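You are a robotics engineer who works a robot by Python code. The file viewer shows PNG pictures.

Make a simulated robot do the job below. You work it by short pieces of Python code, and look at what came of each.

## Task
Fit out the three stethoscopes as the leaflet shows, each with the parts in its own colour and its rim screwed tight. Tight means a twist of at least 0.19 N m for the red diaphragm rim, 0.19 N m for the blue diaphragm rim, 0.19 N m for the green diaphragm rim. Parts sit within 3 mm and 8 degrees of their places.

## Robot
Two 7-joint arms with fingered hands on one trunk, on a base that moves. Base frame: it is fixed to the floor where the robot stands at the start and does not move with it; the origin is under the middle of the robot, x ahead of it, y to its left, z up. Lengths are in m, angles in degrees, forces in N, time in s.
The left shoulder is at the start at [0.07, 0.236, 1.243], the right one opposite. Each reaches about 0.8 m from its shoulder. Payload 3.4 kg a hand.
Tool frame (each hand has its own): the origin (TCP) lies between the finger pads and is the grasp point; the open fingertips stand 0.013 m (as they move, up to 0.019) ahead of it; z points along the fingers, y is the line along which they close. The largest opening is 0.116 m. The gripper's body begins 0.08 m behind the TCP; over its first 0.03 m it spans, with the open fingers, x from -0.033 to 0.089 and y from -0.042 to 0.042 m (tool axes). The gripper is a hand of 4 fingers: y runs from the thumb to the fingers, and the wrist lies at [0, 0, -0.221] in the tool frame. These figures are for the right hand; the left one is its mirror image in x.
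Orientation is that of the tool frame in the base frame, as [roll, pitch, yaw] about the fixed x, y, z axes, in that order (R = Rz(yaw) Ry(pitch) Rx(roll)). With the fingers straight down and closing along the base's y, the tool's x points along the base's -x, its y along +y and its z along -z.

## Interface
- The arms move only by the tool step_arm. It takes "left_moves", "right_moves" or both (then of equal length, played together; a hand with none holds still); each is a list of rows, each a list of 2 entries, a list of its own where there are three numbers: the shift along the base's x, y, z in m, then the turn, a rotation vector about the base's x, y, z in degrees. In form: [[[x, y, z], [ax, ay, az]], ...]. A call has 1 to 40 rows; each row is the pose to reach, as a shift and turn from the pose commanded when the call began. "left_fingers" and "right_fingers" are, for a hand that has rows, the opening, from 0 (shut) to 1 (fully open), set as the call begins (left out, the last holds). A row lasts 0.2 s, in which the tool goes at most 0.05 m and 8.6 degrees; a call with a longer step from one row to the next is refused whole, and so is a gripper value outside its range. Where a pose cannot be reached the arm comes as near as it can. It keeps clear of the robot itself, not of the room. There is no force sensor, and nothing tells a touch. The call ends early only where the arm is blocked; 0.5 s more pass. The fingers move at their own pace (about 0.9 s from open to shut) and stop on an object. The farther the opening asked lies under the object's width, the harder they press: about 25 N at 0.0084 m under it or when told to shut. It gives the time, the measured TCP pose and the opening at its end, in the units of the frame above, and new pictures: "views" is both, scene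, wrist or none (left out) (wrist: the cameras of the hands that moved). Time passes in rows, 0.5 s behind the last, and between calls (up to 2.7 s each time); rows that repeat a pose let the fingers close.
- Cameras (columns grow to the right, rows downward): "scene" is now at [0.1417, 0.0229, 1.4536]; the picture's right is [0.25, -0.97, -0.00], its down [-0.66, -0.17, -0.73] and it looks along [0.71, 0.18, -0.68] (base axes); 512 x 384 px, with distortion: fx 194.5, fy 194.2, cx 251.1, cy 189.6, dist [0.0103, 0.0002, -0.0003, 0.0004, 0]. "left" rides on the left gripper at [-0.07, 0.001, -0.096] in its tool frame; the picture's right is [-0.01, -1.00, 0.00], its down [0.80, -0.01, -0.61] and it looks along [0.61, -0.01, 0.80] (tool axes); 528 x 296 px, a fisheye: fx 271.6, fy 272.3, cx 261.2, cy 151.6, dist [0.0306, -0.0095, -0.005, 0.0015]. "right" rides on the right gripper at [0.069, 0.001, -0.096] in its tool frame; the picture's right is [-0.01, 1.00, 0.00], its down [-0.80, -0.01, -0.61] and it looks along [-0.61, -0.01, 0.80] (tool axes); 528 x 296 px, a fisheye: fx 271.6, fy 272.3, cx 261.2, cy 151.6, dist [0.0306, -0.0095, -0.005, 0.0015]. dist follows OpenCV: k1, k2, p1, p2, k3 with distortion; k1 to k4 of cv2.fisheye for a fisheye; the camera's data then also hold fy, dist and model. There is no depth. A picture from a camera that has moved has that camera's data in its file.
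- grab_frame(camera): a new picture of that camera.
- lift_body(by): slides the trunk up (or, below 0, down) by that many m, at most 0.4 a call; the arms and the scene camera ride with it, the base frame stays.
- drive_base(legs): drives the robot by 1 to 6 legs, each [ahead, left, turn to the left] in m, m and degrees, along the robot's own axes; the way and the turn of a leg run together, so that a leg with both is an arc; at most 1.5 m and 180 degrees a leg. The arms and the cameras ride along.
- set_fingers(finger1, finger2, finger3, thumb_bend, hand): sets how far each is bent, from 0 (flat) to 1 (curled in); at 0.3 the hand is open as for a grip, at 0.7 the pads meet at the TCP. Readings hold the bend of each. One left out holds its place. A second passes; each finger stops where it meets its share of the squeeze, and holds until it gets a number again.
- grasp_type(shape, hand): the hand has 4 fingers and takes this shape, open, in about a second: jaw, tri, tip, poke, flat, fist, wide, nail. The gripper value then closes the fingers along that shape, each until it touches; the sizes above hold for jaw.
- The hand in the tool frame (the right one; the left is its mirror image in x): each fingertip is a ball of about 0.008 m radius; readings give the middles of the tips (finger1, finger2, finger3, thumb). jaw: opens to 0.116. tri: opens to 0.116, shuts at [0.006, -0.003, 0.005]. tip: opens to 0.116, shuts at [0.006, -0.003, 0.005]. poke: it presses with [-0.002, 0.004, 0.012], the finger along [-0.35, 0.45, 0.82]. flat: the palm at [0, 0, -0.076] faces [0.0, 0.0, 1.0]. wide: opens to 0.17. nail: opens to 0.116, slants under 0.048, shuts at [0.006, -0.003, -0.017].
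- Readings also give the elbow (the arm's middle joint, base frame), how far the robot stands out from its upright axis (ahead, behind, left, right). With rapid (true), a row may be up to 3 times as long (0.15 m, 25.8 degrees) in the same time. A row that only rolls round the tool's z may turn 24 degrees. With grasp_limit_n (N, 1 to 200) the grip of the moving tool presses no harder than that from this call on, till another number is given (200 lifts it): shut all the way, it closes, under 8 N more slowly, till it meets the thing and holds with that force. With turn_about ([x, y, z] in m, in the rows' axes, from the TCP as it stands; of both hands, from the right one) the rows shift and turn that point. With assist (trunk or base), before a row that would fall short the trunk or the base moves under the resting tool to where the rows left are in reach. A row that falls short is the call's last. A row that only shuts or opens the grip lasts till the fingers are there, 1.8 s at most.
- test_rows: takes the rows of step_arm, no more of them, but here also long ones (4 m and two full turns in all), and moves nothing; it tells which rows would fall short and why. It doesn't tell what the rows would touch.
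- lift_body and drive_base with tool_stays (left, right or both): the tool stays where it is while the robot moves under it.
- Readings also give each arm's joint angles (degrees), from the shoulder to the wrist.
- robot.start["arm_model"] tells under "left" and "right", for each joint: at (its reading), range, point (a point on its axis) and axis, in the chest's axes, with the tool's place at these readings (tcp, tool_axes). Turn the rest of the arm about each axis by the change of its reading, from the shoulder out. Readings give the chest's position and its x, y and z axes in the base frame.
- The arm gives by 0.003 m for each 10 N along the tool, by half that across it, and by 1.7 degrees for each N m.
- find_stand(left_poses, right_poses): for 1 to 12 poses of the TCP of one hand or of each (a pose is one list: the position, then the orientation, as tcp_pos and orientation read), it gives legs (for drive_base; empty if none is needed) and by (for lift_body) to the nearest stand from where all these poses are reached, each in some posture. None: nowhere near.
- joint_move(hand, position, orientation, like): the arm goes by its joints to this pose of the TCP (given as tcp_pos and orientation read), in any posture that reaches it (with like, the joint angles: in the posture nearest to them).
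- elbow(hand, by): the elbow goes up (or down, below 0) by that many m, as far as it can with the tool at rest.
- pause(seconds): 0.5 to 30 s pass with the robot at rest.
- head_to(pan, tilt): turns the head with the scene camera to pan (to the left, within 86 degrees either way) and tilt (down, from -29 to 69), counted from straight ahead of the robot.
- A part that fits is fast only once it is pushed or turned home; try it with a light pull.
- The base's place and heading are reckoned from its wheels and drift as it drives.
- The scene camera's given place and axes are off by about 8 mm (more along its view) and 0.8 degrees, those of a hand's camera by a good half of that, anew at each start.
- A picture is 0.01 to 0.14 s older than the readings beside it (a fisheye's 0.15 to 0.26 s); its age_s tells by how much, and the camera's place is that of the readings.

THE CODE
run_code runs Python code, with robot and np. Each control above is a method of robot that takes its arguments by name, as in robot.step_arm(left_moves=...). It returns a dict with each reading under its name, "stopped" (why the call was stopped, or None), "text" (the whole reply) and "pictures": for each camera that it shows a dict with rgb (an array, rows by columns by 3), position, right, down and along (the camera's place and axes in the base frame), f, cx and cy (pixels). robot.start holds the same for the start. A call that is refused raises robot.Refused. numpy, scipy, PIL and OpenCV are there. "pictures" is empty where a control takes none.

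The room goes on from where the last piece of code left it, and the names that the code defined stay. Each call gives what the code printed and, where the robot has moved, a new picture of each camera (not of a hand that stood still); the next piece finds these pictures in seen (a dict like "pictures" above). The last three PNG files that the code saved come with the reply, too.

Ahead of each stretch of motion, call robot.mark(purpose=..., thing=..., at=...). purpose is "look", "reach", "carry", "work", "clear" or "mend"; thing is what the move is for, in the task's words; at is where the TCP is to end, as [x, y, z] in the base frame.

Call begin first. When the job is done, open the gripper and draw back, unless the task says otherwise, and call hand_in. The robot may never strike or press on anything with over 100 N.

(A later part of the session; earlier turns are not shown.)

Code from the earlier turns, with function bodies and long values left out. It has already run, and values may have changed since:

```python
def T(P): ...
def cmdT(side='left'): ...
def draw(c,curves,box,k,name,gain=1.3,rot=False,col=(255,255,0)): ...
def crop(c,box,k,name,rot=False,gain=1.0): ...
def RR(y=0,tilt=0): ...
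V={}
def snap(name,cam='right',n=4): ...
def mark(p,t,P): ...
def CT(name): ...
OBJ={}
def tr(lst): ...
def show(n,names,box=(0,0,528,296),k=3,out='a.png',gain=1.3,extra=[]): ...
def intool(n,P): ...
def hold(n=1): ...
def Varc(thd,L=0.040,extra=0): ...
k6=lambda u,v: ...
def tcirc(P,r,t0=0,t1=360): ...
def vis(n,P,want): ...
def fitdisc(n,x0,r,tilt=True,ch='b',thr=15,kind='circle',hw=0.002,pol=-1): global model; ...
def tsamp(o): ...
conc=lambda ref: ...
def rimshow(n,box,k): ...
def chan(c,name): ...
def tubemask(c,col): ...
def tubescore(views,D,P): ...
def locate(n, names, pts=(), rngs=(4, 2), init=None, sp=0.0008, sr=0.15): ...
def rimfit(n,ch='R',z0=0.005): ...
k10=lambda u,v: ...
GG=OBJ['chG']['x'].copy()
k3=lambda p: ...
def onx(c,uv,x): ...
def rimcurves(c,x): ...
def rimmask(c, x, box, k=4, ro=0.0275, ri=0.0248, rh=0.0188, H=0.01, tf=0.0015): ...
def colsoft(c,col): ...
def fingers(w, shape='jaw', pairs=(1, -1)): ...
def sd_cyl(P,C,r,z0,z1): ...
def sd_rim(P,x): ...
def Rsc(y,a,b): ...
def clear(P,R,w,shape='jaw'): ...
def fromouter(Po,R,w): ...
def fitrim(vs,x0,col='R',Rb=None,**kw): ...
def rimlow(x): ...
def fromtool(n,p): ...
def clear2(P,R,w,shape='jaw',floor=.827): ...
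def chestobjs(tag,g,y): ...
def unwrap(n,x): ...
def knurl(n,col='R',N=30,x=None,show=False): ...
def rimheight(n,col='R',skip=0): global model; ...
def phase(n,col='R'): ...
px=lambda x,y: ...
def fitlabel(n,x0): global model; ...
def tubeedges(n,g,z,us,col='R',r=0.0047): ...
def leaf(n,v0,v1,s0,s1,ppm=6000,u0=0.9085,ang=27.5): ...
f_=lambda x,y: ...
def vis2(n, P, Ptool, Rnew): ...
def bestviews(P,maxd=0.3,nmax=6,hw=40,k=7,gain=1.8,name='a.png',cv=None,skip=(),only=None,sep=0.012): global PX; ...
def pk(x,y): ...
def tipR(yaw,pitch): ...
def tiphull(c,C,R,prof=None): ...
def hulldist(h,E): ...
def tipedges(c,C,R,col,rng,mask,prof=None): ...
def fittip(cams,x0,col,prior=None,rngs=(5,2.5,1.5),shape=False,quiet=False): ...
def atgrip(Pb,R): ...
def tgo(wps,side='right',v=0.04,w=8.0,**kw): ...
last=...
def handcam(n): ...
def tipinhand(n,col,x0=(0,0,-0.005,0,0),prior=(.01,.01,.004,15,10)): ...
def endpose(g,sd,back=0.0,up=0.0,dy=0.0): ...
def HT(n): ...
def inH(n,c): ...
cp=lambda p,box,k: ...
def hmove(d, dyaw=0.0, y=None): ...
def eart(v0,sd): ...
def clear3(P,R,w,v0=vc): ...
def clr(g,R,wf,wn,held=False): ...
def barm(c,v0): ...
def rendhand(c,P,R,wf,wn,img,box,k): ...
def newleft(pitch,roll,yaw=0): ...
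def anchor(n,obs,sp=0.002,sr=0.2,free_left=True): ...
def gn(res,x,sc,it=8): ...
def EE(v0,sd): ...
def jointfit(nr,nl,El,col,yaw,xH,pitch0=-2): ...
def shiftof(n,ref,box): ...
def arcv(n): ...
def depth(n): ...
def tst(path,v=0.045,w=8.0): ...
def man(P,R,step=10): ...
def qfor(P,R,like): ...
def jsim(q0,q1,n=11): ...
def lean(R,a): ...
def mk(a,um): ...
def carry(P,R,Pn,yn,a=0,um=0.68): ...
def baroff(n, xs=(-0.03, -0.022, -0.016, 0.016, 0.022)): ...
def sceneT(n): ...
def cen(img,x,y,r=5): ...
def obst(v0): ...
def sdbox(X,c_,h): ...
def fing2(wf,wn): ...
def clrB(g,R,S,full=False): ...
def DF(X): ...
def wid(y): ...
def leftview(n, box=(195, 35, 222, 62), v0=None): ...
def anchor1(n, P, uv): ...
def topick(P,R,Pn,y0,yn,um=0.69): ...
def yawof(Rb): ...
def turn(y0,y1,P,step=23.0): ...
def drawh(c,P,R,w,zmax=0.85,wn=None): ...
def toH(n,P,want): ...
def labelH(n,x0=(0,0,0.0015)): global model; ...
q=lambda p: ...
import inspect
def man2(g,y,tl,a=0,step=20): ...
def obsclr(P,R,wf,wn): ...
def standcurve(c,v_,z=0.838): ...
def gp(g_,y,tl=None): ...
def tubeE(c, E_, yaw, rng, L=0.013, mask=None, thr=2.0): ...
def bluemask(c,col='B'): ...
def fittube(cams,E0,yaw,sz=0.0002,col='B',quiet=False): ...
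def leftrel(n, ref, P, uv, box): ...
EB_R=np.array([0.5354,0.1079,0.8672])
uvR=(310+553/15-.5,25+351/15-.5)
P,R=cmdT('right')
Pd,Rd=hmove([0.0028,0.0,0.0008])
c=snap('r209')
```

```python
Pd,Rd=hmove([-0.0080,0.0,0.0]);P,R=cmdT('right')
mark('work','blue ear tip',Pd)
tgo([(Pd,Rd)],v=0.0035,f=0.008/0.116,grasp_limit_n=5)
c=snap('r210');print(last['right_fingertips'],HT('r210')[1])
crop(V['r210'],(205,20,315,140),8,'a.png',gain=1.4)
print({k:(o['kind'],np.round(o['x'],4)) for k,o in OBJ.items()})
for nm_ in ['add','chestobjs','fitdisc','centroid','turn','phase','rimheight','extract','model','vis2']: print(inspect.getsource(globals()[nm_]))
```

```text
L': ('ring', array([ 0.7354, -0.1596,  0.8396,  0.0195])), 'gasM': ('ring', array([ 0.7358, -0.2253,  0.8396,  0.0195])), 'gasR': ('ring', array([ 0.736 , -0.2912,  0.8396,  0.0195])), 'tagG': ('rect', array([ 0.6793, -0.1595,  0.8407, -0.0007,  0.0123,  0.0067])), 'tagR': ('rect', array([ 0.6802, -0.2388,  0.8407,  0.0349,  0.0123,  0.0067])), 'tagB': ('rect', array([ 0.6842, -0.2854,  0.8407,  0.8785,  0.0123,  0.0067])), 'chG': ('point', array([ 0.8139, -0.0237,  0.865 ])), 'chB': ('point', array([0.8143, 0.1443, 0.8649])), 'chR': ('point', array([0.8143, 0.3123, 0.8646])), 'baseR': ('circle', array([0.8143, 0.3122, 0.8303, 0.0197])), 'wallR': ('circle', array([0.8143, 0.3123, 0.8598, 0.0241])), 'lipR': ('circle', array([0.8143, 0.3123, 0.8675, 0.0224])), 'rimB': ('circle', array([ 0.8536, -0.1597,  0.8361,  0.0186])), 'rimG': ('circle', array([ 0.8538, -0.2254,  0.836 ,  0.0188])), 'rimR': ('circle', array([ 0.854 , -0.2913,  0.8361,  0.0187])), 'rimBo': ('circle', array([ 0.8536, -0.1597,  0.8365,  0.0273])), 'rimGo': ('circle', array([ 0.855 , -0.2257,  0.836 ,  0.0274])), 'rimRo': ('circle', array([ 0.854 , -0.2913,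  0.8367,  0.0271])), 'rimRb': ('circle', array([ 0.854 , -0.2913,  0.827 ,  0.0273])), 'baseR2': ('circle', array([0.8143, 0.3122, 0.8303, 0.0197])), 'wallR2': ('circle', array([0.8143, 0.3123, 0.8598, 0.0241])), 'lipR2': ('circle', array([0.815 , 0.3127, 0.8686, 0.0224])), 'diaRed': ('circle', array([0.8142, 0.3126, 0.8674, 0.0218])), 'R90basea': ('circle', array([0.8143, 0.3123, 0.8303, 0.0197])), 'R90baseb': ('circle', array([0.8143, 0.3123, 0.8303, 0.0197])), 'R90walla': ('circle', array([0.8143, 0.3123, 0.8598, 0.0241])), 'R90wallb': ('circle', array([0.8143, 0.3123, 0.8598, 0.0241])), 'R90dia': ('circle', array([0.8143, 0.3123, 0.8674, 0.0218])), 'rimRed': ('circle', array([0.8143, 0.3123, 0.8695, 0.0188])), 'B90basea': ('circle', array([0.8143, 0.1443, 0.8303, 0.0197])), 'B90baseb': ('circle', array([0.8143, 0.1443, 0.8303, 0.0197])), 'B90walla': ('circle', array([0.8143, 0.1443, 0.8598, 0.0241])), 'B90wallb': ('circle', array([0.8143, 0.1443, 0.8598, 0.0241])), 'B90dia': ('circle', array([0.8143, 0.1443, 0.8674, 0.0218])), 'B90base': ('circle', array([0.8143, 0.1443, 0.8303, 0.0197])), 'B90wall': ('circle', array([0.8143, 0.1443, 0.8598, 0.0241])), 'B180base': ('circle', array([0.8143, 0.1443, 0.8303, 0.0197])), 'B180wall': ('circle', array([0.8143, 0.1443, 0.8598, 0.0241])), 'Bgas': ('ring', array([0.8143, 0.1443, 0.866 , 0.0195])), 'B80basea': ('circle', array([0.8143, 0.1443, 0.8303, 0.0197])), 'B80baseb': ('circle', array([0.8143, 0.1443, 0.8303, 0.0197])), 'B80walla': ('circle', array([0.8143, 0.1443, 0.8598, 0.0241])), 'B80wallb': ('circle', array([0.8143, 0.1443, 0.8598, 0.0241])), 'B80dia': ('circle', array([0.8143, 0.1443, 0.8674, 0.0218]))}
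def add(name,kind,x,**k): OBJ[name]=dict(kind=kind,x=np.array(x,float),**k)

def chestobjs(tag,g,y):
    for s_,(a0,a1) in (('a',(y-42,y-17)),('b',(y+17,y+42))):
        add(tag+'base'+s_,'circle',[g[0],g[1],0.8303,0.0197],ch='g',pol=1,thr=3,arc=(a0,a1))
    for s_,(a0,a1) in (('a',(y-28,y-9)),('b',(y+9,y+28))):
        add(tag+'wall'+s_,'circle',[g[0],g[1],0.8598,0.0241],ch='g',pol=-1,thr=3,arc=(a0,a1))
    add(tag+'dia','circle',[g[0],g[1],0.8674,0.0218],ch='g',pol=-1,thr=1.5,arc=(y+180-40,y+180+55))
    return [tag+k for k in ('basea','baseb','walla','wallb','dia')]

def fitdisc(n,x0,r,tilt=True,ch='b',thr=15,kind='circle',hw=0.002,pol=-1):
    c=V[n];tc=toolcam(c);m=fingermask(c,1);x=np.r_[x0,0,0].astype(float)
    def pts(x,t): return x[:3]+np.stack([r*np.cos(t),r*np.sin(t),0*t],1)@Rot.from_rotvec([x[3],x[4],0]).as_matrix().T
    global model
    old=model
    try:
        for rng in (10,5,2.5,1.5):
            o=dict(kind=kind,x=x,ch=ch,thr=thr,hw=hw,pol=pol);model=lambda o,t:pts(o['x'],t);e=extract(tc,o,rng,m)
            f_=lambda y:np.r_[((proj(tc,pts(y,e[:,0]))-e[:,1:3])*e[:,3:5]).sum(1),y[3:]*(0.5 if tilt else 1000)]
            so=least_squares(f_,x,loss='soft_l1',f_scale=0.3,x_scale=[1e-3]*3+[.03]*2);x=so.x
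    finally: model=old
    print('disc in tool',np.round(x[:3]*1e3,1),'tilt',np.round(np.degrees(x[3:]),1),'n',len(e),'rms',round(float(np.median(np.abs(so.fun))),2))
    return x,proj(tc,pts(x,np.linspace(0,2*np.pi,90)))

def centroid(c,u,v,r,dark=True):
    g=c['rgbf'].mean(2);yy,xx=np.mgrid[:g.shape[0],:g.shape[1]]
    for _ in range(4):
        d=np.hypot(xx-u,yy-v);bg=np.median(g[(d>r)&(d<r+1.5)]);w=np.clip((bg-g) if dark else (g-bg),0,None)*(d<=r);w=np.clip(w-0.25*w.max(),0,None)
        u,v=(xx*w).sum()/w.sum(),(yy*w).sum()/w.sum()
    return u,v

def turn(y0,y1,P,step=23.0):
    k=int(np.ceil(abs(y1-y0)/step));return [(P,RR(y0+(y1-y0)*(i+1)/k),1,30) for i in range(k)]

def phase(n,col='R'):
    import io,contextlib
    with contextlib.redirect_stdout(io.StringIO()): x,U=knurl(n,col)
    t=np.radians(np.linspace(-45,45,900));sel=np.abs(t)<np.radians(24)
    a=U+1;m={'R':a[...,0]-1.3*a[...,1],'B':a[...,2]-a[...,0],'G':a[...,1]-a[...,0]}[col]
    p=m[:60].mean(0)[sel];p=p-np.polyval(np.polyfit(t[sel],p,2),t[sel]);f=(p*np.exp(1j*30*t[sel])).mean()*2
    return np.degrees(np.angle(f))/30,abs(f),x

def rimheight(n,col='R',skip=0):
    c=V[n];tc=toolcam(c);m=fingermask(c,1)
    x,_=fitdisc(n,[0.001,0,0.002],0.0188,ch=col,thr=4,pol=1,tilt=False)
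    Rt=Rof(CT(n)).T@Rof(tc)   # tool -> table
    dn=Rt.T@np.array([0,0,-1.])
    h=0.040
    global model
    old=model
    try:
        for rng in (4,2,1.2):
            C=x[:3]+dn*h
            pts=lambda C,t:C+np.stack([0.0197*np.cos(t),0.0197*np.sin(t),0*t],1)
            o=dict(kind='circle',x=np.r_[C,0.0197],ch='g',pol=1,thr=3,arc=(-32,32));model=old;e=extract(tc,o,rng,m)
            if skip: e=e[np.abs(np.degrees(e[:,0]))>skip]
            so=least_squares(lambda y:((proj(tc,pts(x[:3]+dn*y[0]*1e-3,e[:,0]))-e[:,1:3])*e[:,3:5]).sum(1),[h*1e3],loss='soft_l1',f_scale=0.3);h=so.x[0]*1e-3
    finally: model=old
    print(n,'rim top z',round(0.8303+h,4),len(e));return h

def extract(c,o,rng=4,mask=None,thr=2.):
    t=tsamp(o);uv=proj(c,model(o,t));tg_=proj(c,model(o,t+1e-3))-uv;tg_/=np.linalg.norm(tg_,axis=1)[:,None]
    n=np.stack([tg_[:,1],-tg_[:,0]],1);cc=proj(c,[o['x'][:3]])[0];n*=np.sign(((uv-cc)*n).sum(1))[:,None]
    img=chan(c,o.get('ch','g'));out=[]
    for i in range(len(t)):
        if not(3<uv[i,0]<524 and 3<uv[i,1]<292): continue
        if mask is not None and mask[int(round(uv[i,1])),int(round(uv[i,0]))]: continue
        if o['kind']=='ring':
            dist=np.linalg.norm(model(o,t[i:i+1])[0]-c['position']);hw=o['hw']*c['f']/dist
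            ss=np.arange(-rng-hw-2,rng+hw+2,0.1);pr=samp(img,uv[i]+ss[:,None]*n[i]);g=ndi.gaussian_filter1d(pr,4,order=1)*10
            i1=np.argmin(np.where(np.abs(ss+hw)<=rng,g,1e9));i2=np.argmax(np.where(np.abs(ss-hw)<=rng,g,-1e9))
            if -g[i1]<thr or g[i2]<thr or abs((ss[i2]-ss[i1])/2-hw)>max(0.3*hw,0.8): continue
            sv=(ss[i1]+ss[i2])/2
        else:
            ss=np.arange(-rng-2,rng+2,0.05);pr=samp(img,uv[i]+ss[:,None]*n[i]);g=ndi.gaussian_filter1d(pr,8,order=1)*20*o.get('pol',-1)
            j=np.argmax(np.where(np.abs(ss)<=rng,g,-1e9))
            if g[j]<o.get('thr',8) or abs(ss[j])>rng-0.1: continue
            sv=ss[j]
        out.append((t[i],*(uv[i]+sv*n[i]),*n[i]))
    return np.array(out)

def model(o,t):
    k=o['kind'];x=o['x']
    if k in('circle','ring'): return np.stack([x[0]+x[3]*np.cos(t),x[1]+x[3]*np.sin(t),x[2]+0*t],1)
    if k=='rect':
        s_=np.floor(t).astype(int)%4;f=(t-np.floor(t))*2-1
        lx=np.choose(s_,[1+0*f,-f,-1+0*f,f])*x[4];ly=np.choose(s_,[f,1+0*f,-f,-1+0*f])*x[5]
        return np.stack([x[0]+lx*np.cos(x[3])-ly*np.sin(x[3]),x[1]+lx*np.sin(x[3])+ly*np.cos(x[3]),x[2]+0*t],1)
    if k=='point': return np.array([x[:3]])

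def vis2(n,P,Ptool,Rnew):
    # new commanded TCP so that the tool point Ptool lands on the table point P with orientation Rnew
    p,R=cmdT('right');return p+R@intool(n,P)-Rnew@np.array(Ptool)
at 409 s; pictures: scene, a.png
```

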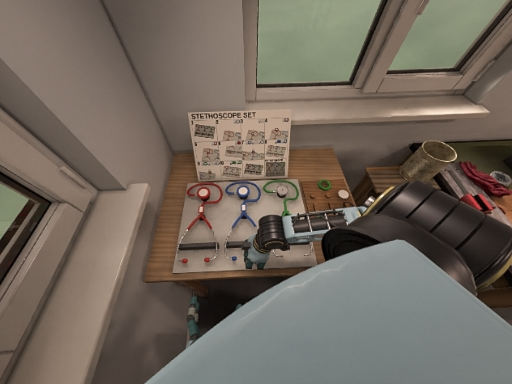

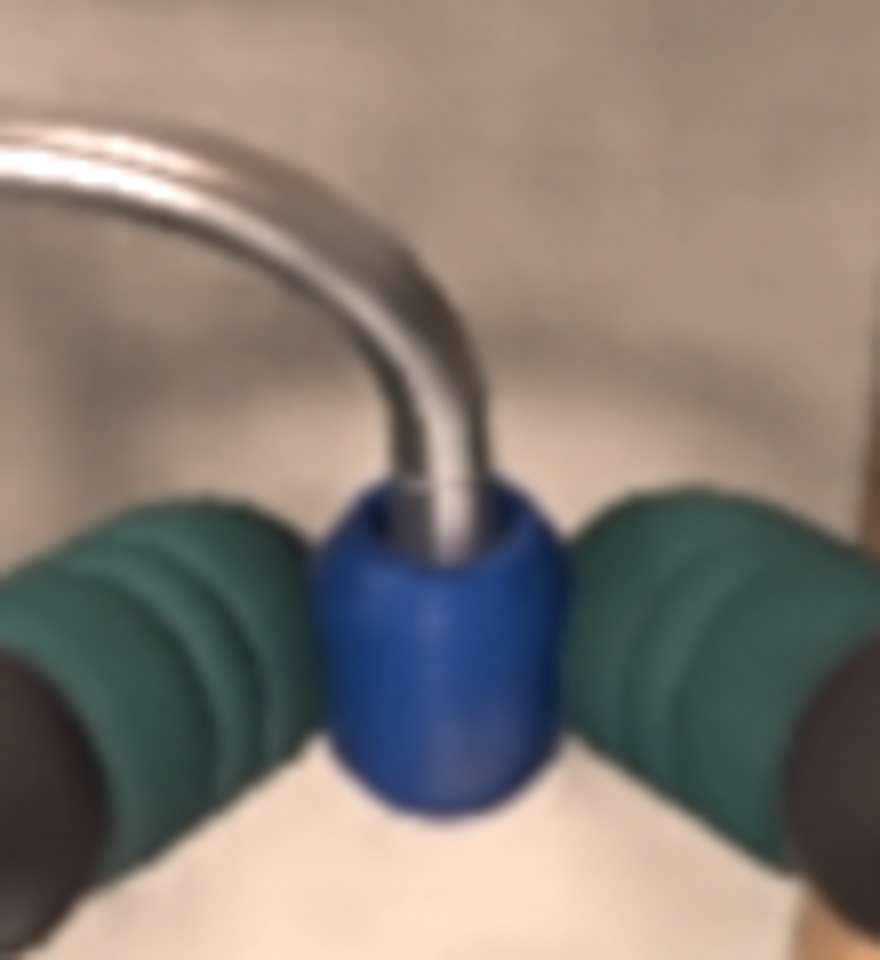

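```python
P,R0_=cmdT('right')
Pg=np.array([0.736,-0.2912,0.866]);Rg=RR(-90)
clearp=[(P,R0_),(P+[0,0,0.006],R0_),(P+[0,0.003,0.026],R0_,0.02)]
path=[(np.array([0.57,0.10,0.918]),Rsc(-90,0,-11)),(np.array([0.67,0.0,0.92]),Rsc(-90,0,-5)),(np.array([0.72,-0.16,0.912]),Rg),(Pg+[-0.002,0.035,0.022],Rg),(Pg+[0,0.005,0.006],Rg),(Pg,Rg)]
print(tst(clearp+path));man(Pg,Rg,step=20)
mark('clear','blue ear tip',clearp[-1][0])
tgo(clearp,f=0.024/0.116,grasp_limit_n=10,quiet=True)
c=snap('r211');snap('l65','left')
mark('reach','gasket',Pg)
tgo(path,v=0.045,ease=1,f=0.040/0.116)
c=snap('r212');locate('r212',['gasR']);print(intool('r212',OBJ['gasR']['x'][:3]))
show('r212',['gasR'],(120,10,400,230),4,'a.png')
crop(V['r211'],(215,0,305,90),9,'b.png',gain=1.3)
crop(V['l65'],(180,15,400,75),5,'c.png',gain=1.5)
```

```text
(19, 'every row is in reach')
  ph -160 [-45.  99. -28.  79. -45.  24.  -6.] margin 21 elbow [ 0.6  -0.26  1.36]
  ph -140 [  82.   96. -140.   79.  -72.   34.    7.] margin 7 elbow [ 0.56 -0.29  1.33]
  ph -120 [ -64.   72.   22.   79.   89.  -46. -170.] margin 2 elbow [ 0.52 -0.3   1.3 ]
  ph -120 [-64.  72.  22.  79. -91.  46.  10.] margin 2 elbow [ 0.52 -0.3   1.3 ]
  ph -100 [ -51.   60.   25.   79. -105.   58.    8.] margin 15 elbow [ 0.48 -0.3   1.25]
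  ph -80 [ -41.   48.   31.   79. -119.   69.    3.] margin 25 elbow [ 0.46 -0.28  1.21]
  ph -60 [ -30.   37.   39.   79. -133.   79.   -5.] margin 31 elbow [ 0.44 -0.25  1.16]
  ph -60 [ 150.  143. -141.   79. -133.   79.   -5.] margin 4 elbow [ 0.44 -0.25  1.16]
  ph -40 [-19.  27.  48.  79.  32. -87. 166.] margin 6 elbow [ 0.45 -0.2   1.13]
  ph -40 [ -19.   27.   48.   79. -148.   87.  -14.] margin 16 elbow [ 0.45 -0.2   1.13]
  ph -20 [ -8.  19.  58.  79.  17. -92. 155.] margin 17 elbow [ 0.46 -0.15  1.1 ]
  ph -20 [  -8.   19.   58.   79. -163.   92.  -25.] margin 1 elbow [ 0.46 -0.15  1.1 ]
  ph 0 [  5.  13.  70.  79.   0. -94. 143.] margin 21 elbow [ 0.49 -0.11  1.1 ]
  ph 20 [ 18.  10.  82.  79. -17. -92. 131.] margin 23 elbow [ 0.53 -0.07  1.1 ]
  ph 20 [ 18.  10.  82.  79. 163.  92. -49.] margin 1 elbow [ 0.53 -0.07  1.1 ]
  ph 40 [ 32.  10.  95.  79. -32. -87. 120.] margin 28 elbow [ 0.57 -0.04  1.13]
  ph 40 [ 32.  10.  95.  79. 148.  87. -60.] margin 16 elbow [ 0.57 -0.04  1.13]
  ph 60 [ 45.  12. 107.  79. -47. -79. 111.] margin 35 elbow [ 0.61 -0.02  1.16]
  ph 60 [ 45.  12. 107.  79. 133.  79. -69.] margin 31 elbow [ 0.61 -0.02  1.16]
  ph 80 [ 58.  17. 119.  79. -61. -69. 103.] margin 28 elbow [ 0.65 -0.03  1.21]
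  ph 80 [ 58.  17. 119.  79. 119.  69. -77.] margin 28 elbow [ 0.65 -0.03  1.21]
  ph 100 [ 69.  25. 129.  79. -75. -58.  98.] margin 18 elbow [ 0.67 -0.04  1.25]
  ph 100 [ 69.  25. 129.  79. 105.  58. -82.] margin 18 elbow [ 0.67 -0.04  1.25]
  ph 120 [ 81.  34. 139.  79. -89. -46.  96.] margin 8 elbow [ 0.68 -0.08  1.3 ]
  ph 120 [ 81.  34. 139.  79.  91.  46. -84.] margin 8 elbow [ 0.68 -0.08  1.3 ]
  ph 140 [  91.   45.  147.   79. -107.  -34.   99.] margin 0 elbow [ 0.68 -0.12  1.33]
  ph 140 [ 91.  45. 147.  79.  72.  34. -81.] margin 0 elbow [ 0.68 -0.12  1.33]
t 415.8 stopped None tcpT [ 0.7359 -0.2918  0.8666] err mm [-0.1 -0.6  0.6] rot err [ 0.  -0.1  0.2] w 0.039 q [-51.0, 57.9, 26.5, 80.8, 72.5, -59.6, -172.2] elb [ 0.4756 -0.299   1.2509] chest [0.2303 0.1074 1.353 ]
r212 dv [ 2.  -0.9 -0.5] [-0.04 -0.13 -0.09] {'gasR': 43}
[-0.0004  0.0009  0.0273]
at 416 s; pictures: scene, right, a.png, b.png, c.png
```

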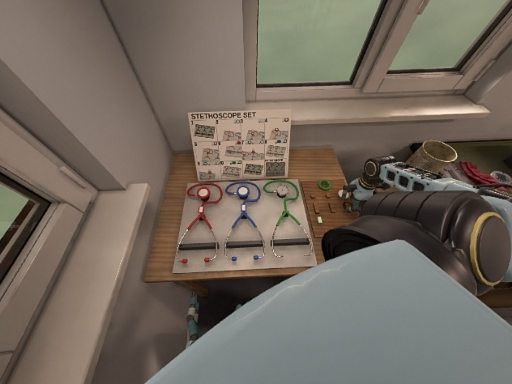

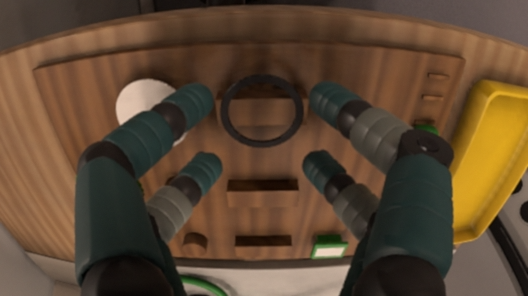

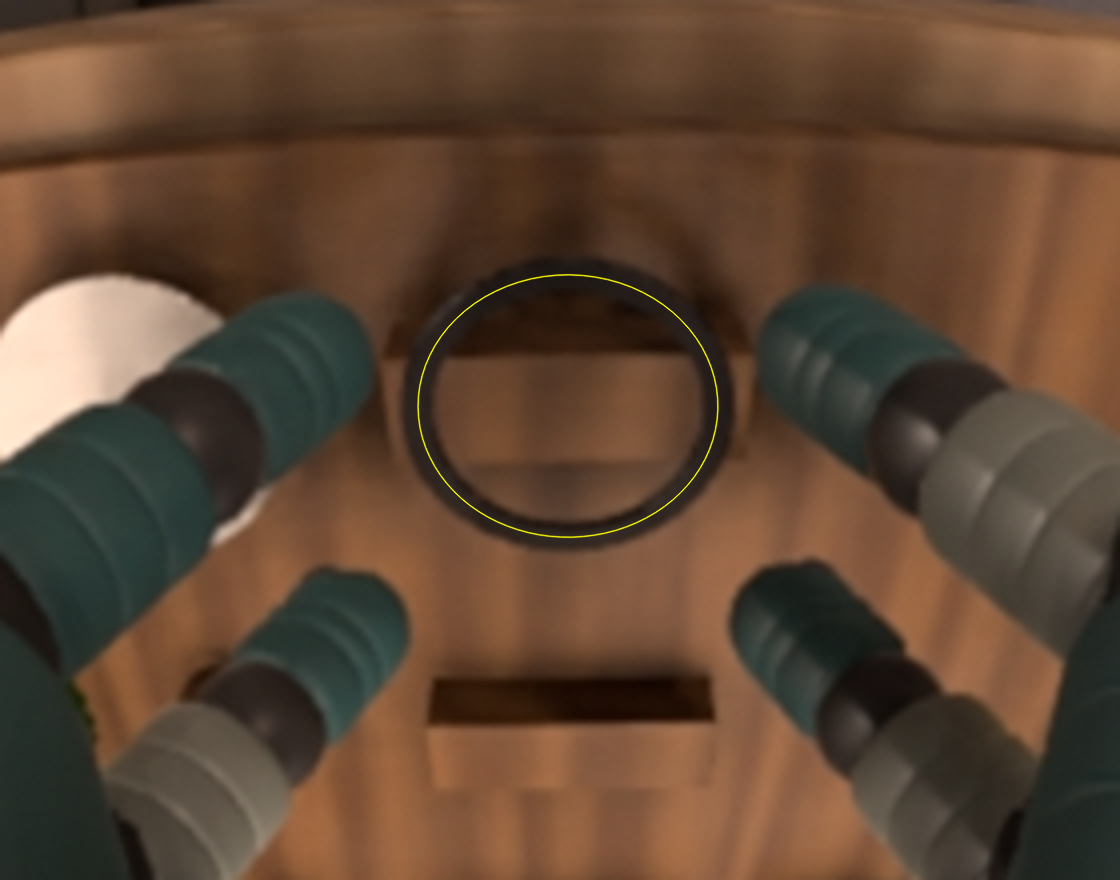

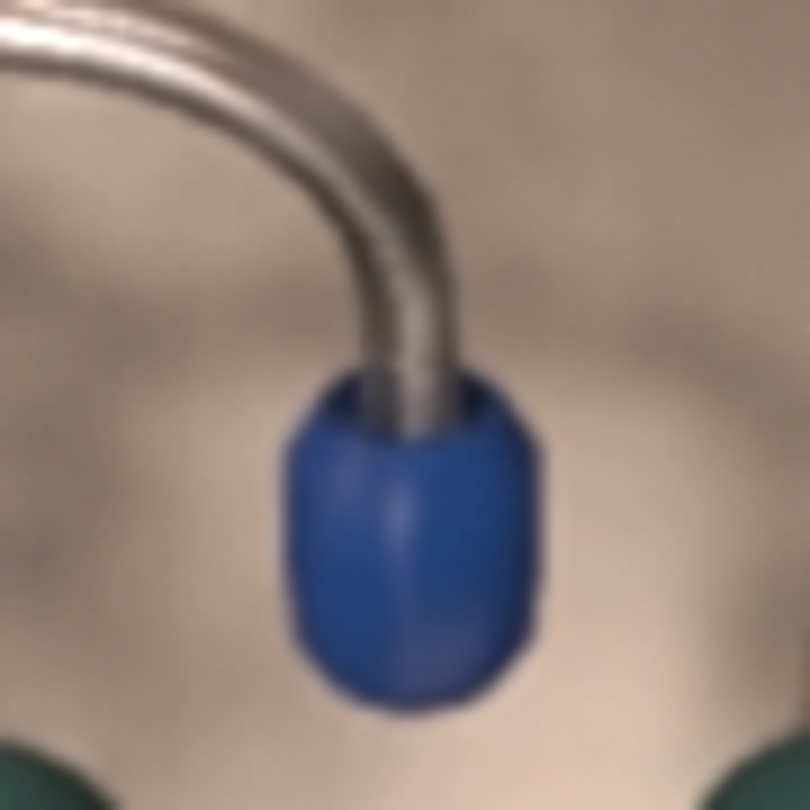

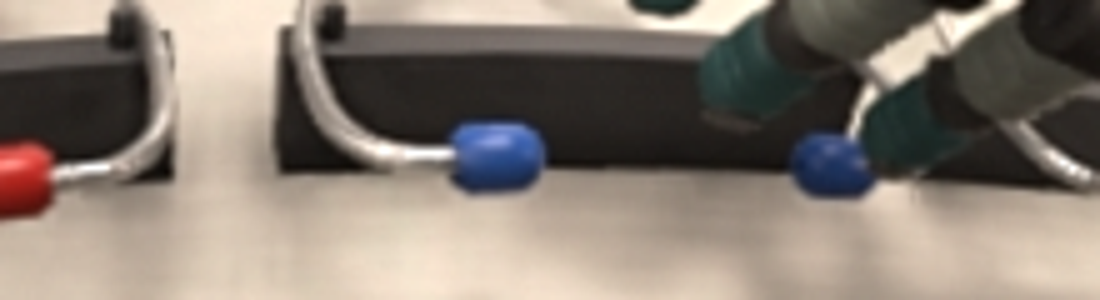

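```python
Pd=vis('r212',OBJ['gasR']['x'][:3],(0.0003,0.0005,0.006));P,R=cmdT('right');Rg=RR(-91.5)
mark('reach','gasket',Pd)
tgo([(P+(Pd-P)*0.55,Rg),(Pd,Rg)],v=0.012,ease=1)
c=snap('r213');locate('r213',['gasR']);print(intool('r213',OBJ['gasR']['x'][:3]),last['right_fingertips'])
for n in ['r138','r213']: x,cv=fitdisc(n,[0,0,0.006],0.0195,ch='g',kind='ring',thr=2)
draw(V['r213'],[cv],(170,70,360,220),5,'a.png')
crop(V['r138'],(170,70,360,220),5,'b.png',gain=1.3)
```

```text
t 416.6 stopped None tcpT [ 0.7347 -0.2896  0.8439] err mm [-0.9  0.9 -0.8] rot err [ 0.2 -0.1  0.3] w 0.039 q [-45.4, 57.5, 20.3, 76.6, 72.1, -57.5, -171.9] elb [ 0.4825 -0.2935  1.2371] chest [0.2306 0.1073 1.353 ]
r213 dv [ 0.6 -0.1  1.4] [ 0.06 -0.03 -0.02] {'gasR': 32}
[0.0015 0.0007 0.007 ] [[0.0188, 0.0277, 0.004], [-0.0185, 0.0282, 0.0047], [-0.0189, -0.0279, 0.0053], [0.0176, -0.0279, 0.0043]]
disc in tool [0.6 0.2 5.6] tilt [0.3 2. ] n 31 rms 0.12
disc in tool [0.7 0.8 7.3] tilt [0.7 2.2] n 34 rms 0.13
at 417 s; pictures: scene, right, a.png, b.png
```

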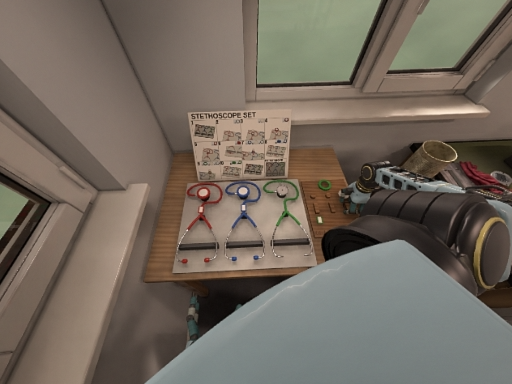

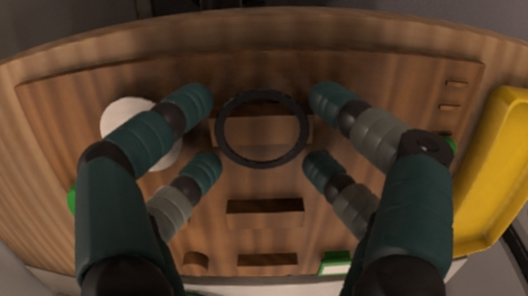

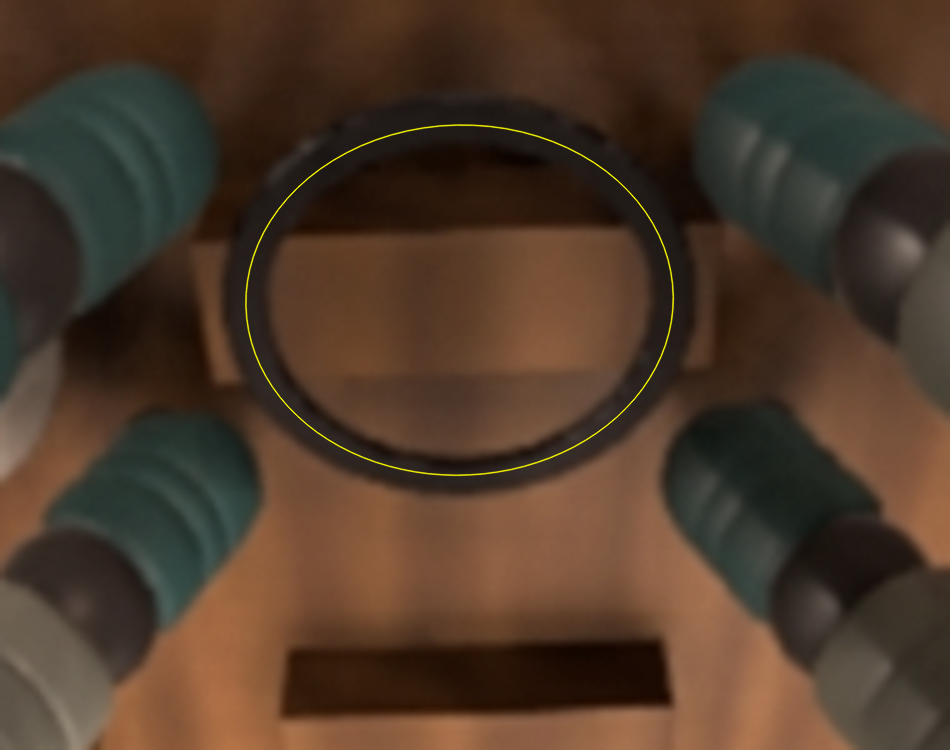

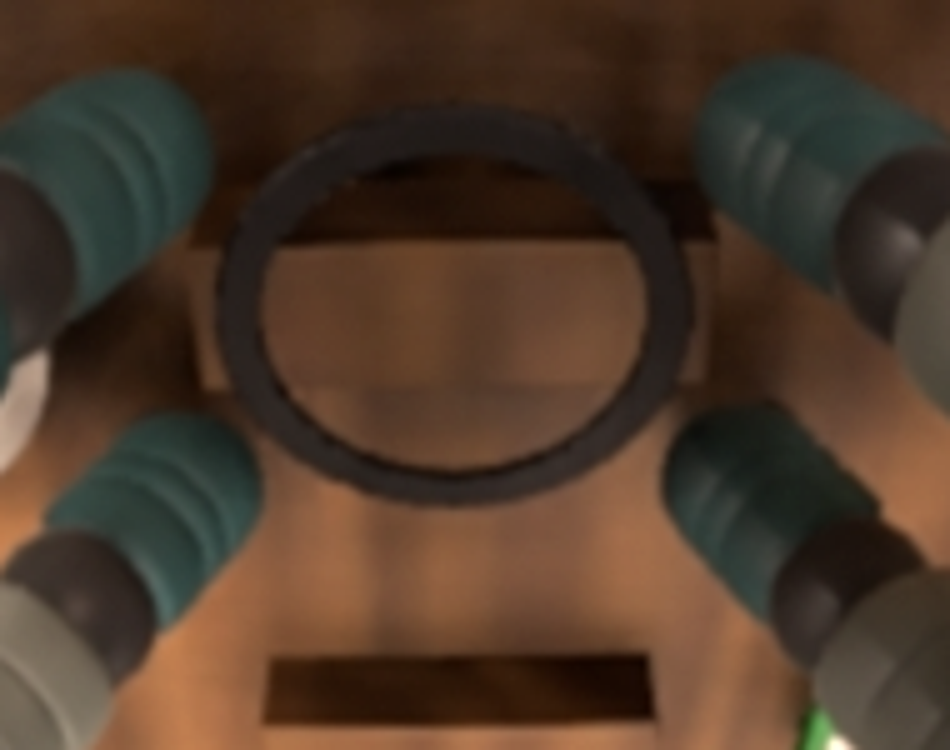

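```python
P,R=cmdT('right');Pd=P+R@np.array([0.0002,0.0004,0.0014])
mark('reach','gasket',Pd)
tgo([(Pd,R)]*5,f=0.0265/0.116,grasp_limit_n=2)
c=snap('r214');print(last['right_fingertips'])
for n in ['r139','r140','r214']: x,cv=fitdisc(n,[0,0,0.006],0.0195,ch='g',kind='ring',thr=2)
draw(V['r214'],[cv],(170,70,360,220),5,'a.png')
```

```text
t 417.8 stopped None tcpT [ 0.735  -0.2901  0.8424] err mm [-0.2  0.6 -0.9] rot err [ 0.2 -0.2  0.3] w 0.0272 q [-44.9, 57.5, 19.8, 76.2, 72.0, -57.3, -172.0] elb [ 0.4823 -0.2913  1.238 ] chest [0.2304 0.1073 1.353 ]
[[0.0203, 0.0219, 0.0034], [-0.0188, 0.0201, 0.0039], [-0.0193, -0.0208, 0.004], [0.0192, -0.0205, 0.0042]]
disc in tool [-0.2  0.4  4.9] tilt [0.9 3.5] n 33 rms 0.23
disc in tool [-0.1  0.4  5.8] tilt [-0.4  0.7] n 40 rms 0.16
disc in tool [0.3 0.9 1.1] tilt [0.5 2.3] n 32 rms 0.19
at 418 s; pictures: scene, right, a.png
```

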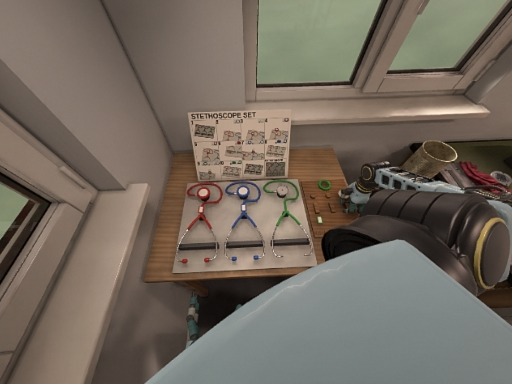

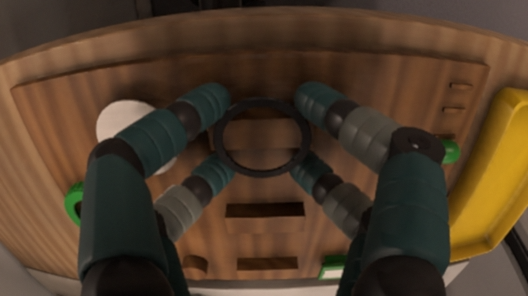

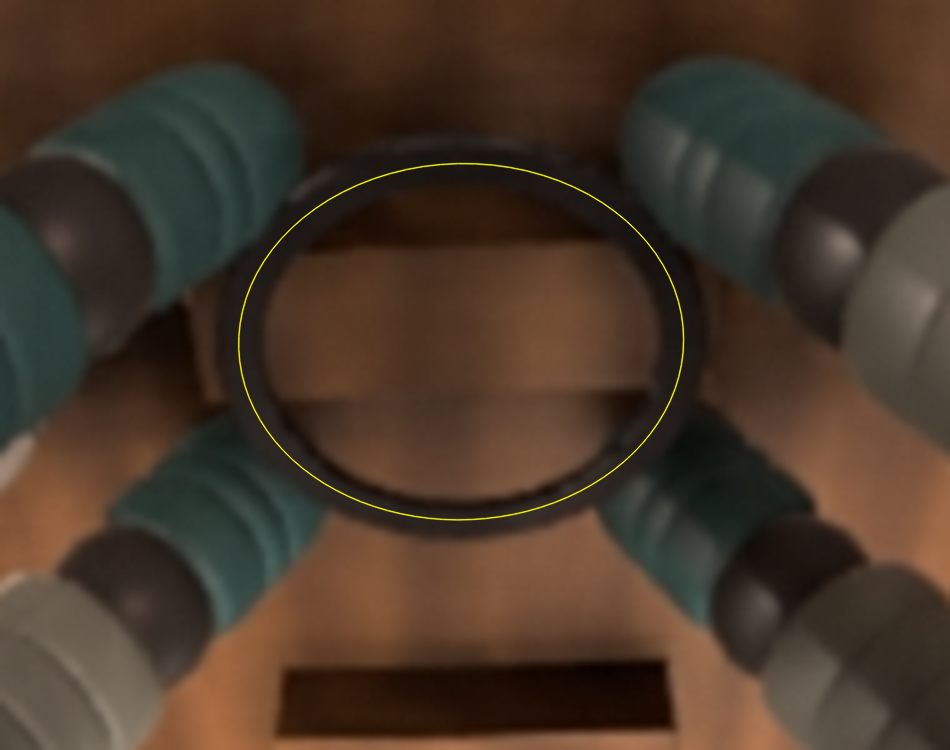

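```python
for n in ['r138','r139','r140','r141','r213','r214']: print(n,V[n]['tips'].tolist(),np.round(T(V[n]['cmd'][0]),4))
crop(V['r139'],(170,70,360,220),5,'a.png',gain=1.3)
crop(V['r140'],(170,70,360,220),5,'b.png',gain=1.3)
```

```text
r138 [[0.0194, 0.0285, 0.0052], [-0.0189, 0.0278, 0.0054], [-0.0194, -0.0276, 0.0035], [0.0184, -0.028, 0.0056]] [ 0.7351 -0.2237  0.846 ]
r139 [[0.0188, 0.0219, 0.0041], [-0.0193, 0.0209, 0.0041], [-0.0183, -0.0221, 0.0036], [0.0177, -0.0223, 0.004]] [ 0.7351 -0.2237  0.8458]
r140 [[0.0188, 0.0219, 0.0041], [-0.0193, 0.0209, 0.0041], [-0.0183, -0.0221, 0.0036], [0.0177, -0.0223, 0.004]] [ 0.7371 -0.2207  0.866 ]
r141 [[0.0194, 0.0208, 0.0037], [-0.0193, 0.0209, 0.0041], [-0.0183, -0.0221, 0.0036], [0.0177, -0.0223, 0.004]] [0.8143 0.1443 0.89  ]
r213 [[0.0188, 0.0277, 0.004], [-0.0185, 0.0282, 0.0047], [-0.0189, -0.0279, 0.0053], [0.0176, -0.0279, 0.0043]] [ 0.7356 -0.2905  0.8447]
r214 [[0.0203, 0.0219, 0.0034], [-0.0188, 0.0201, 0.0039], [-0.0193, -0.0208, 0.004], [0.0192, -0.0205, 0.0042]] [ 0.7352 -0.2907  0.8433]
at 418 s; pictures: a.png, b.png
```

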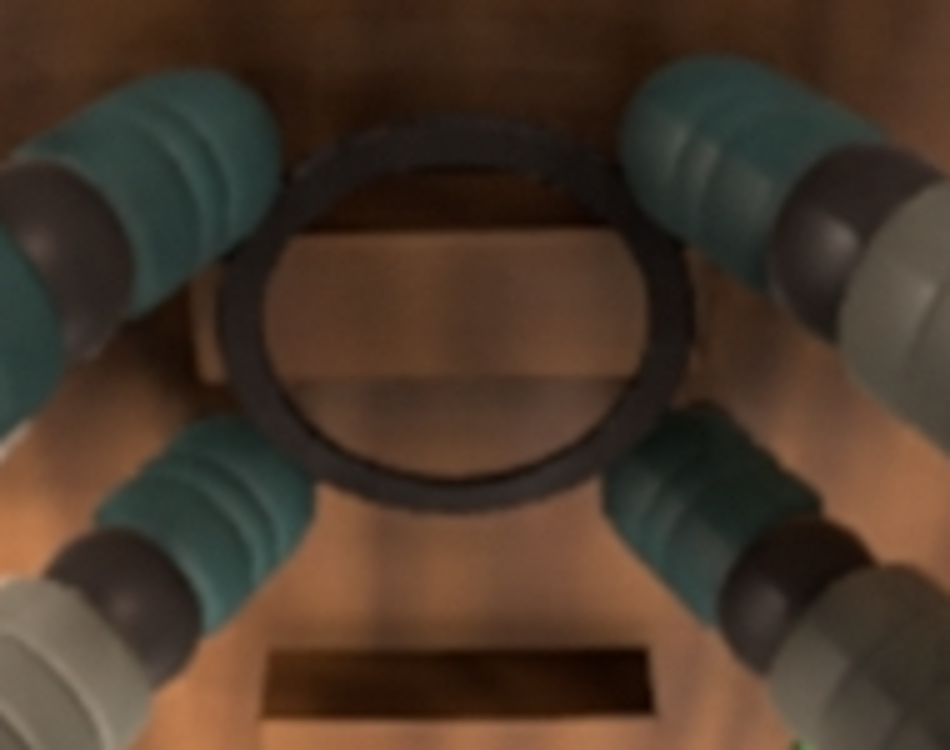

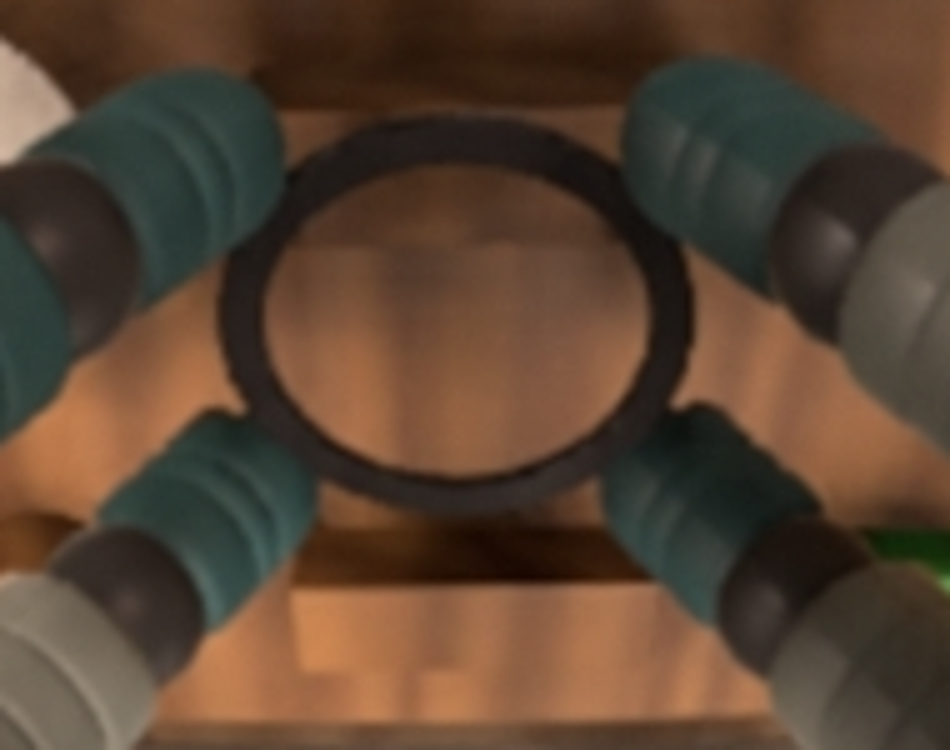

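```python
P,R=cmdT('right');Pd=P+[0,0,0.0019]
mark('mend','gasket',Pd)
tgo([(P,R),(P,R),(Pd,R)],f=0.034/0.116,grasp_limit_n=6)
c=snap('r215');print(last['right_fingertips'])
x,cv=fitdisc('r215',[0,0,0.006],0.0195,ch='g',kind='ring',thr=2);locate('r215',['gasR']);print(intool('r215',OBJ['gasR']['x'][:3]))
draw(V['r215'],[cv],(170,70,360,220),5,'a.png')
```

```text
t 419.3 stopped None tcpT [ 0.7355 -0.2902  0.8455] err mm [0.2 0.5 0.3] rot err [ 0.2 -0.2  0.3] w 0.0352 q [-45.5, 57.5, 20.4, 76.6, 72.1, -57.4, -172.0] elb [ 0.4785 -0.2905  1.2387] chest [0.2303 0.1074 1.353 ]
[[0.019, 0.0253, 0.0044], [-0.0191, 0.0247, 0.0049], [-0.0185, -0.0246, 0.0042], [0.0193, -0.0246, 0.0042]]
disc in tool [-0.7 -0.2  4.3] tilt [0.1 1.6] n 26 rms 0.13
r215 dv [ 0.3 -1.1 -0.3] [-0.01 -0.   -0.01] {'gasR': 31}
[-0.0007 -0.0001  0.0048]
at 419 s; pictures: scene, right, a.png
```

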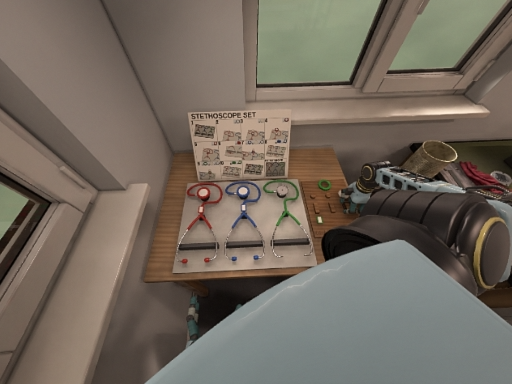

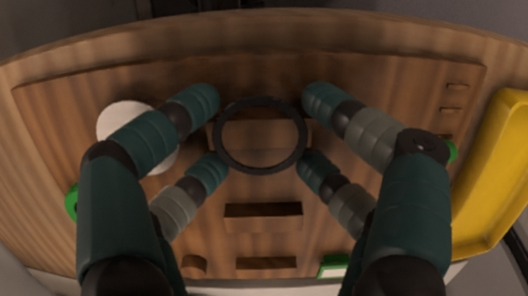

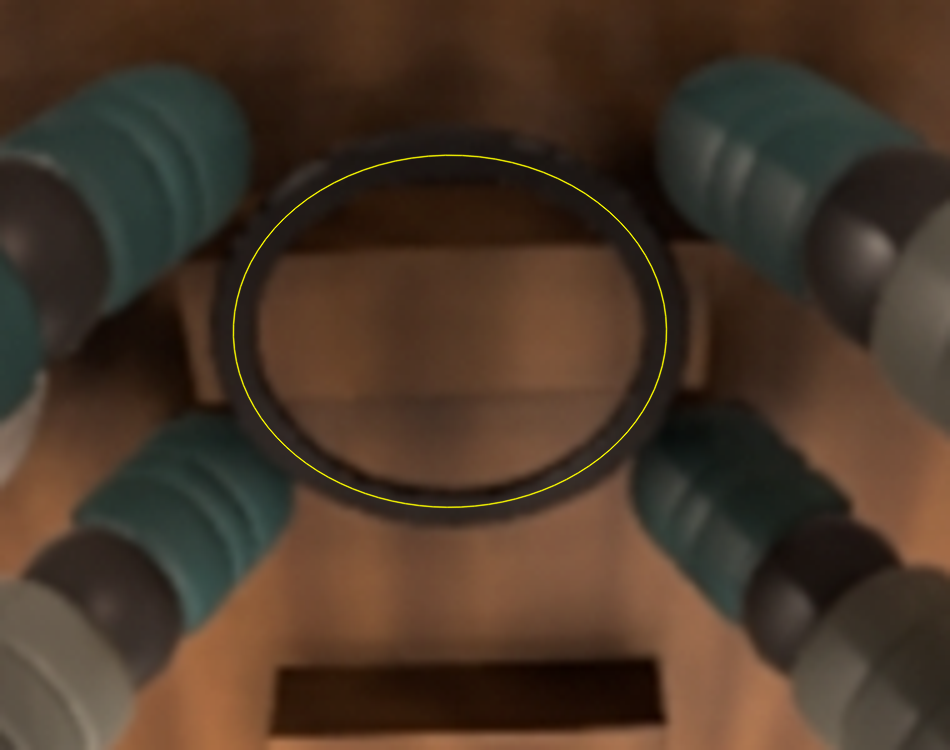

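```python
P,R=cmdT('right');Pd=P+R@np.array([-0.0007,-0.0003,-0.0014])
tgo([(Pd,R)])
c=snap('r216');x,cv=fitdisc('r216',[0,0,0.006],0.0195,ch='g',kind='ring',thr=2);locate('r216',['gasR']);xi=intool('r216',OBJ['gasR']['x'][:3]);print(xi)
if 0.0052<(x[2]+xi[2])/2<0.0068:
    mark('reach','gasket',Pd)
    tgo(hold(1),f=0.0265/0.116,grasp_limit_n=2)
    c=snap('r217');print(last['right_fingertips']);x,cv=fitdisc('r217',[0,0,0.006],0.0195,ch='g',kind='ring',thr=2)
draw(c,[cv],(170,70,360,220),5,'a.png')
```

```text
t 419.8 stopped None tcpT [ 0.7347 -0.2899  0.8468] err mm [-0.8  0.1  0.2] rot err [ 0.2 -0.2  0.3] w 0.0352 q [-45.8, 57.6, 20.8, 76.8, 72.1, -57.6, -171.9] elb [ 0.4845 -0.2926  1.2369] chest [0.2304 0.1073 1.353 ]
disc in tool [-0.4  0.6  5.4] tilt [0.1 1.6] n 26 rms 0.13
r216 dv [ 0.5 -1.4 -1. ] [-0.07 -0.02 -0.03] {'gasR': 31}
[-0.0005  0.0006  0.0059]
t 420.6 stopped None tcpT [ 0.7347 -0.2899  0.8469] err mm [-0.8  0.1  0.3] rot err [ 0.2 -0.2  0.3] w 0.0275 q [-45.8, 57.6, 20.8, 76.8, 72.1, -57.6, -171.9] elb [ 0.4791 -0.2918  1.2381] chest [0.2303 0.1074 1.353 ]
[[0.0188, 0.022, 0.0043], [-0.0189, 0.0218, 0.0049], [-0.0189, -0.0223, 0.0051], [0.0191, -0.0214, 0.0061]]
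disc in tool [-0.2  0.7  6.7] tilt [-0.2  1.1] n 32 rms 0.2
at 421 s; pictures: scene, right, a.png
```

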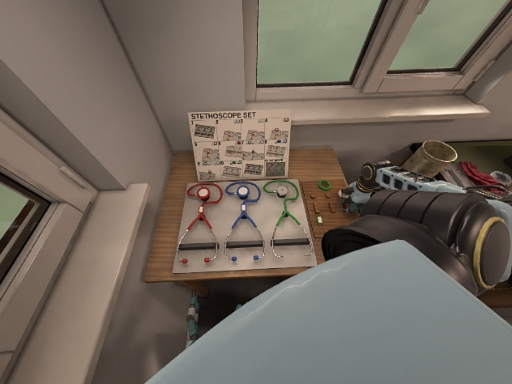

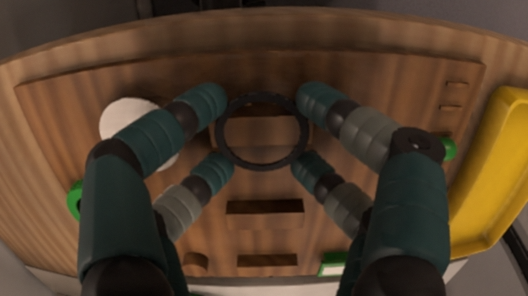

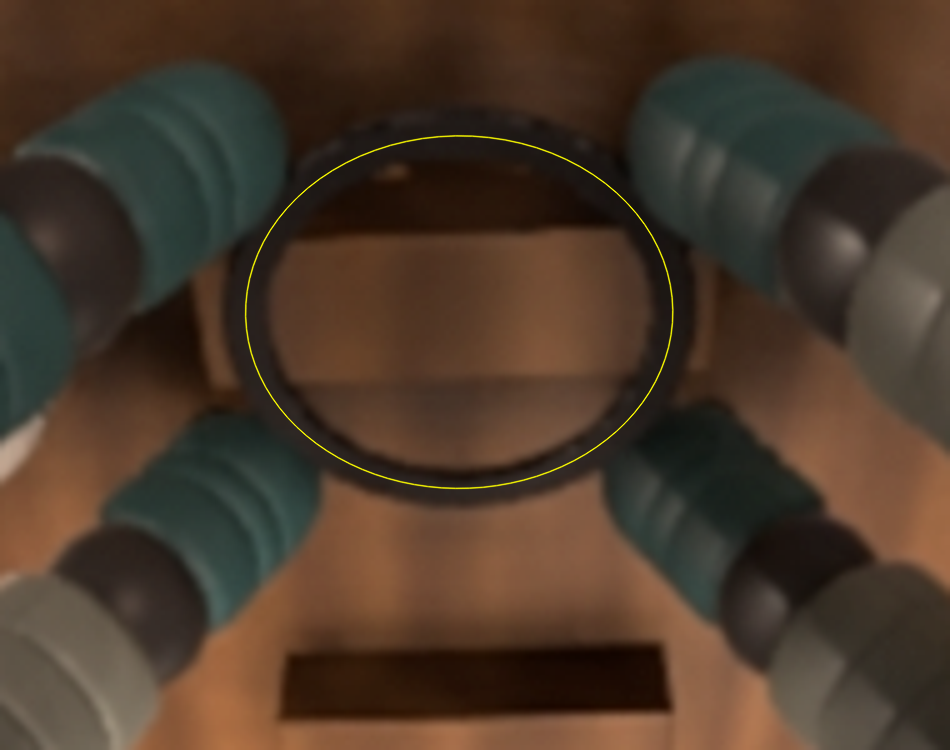

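```python
P,R=cmdT('right');Ph=np.array([GG[0],GG[1],0.890])
mark('carry','gasket',Ph)
tgo([(P+[0,0,0.006],R),(P+[0.001,0.003,0.02],R)],v=0.008)
c=snap('r218');print(last['right_fingertips']);x,cv=fitdisc('r218',[0,0,0.006],0.0195,ch='g',kind='ring',thr=2)
draw(c,[cv],(170,70,360,220),5,'a.png')
```

```text
t 421.8 stopped None tcpT [ 0.7367 -0.2869  0.8677] err mm [0.2 0.1 1.1] rot err [ 0.2 -0.2  0.3] w 0.0275 q [-51.0, 57.8, 26.6, 81.6, 72.1, -59.9, -169.9] elb [ 0.4755 -0.299   1.2485] chest [0.2303 0.1074 1.353 ]
[[0.0188, 0.022, 0.0043], [-0.0191, 0.0213, 0.0044], [-0.0189, -0.021, 0.0046], [0.0191, -0.0214, 0.0061]]
disc in tool [0.2 0.9 6.9] tilt [ 0.  -0.4] n 38 rms 0.12
at 422 s; pictures: scene, right, a.png
```

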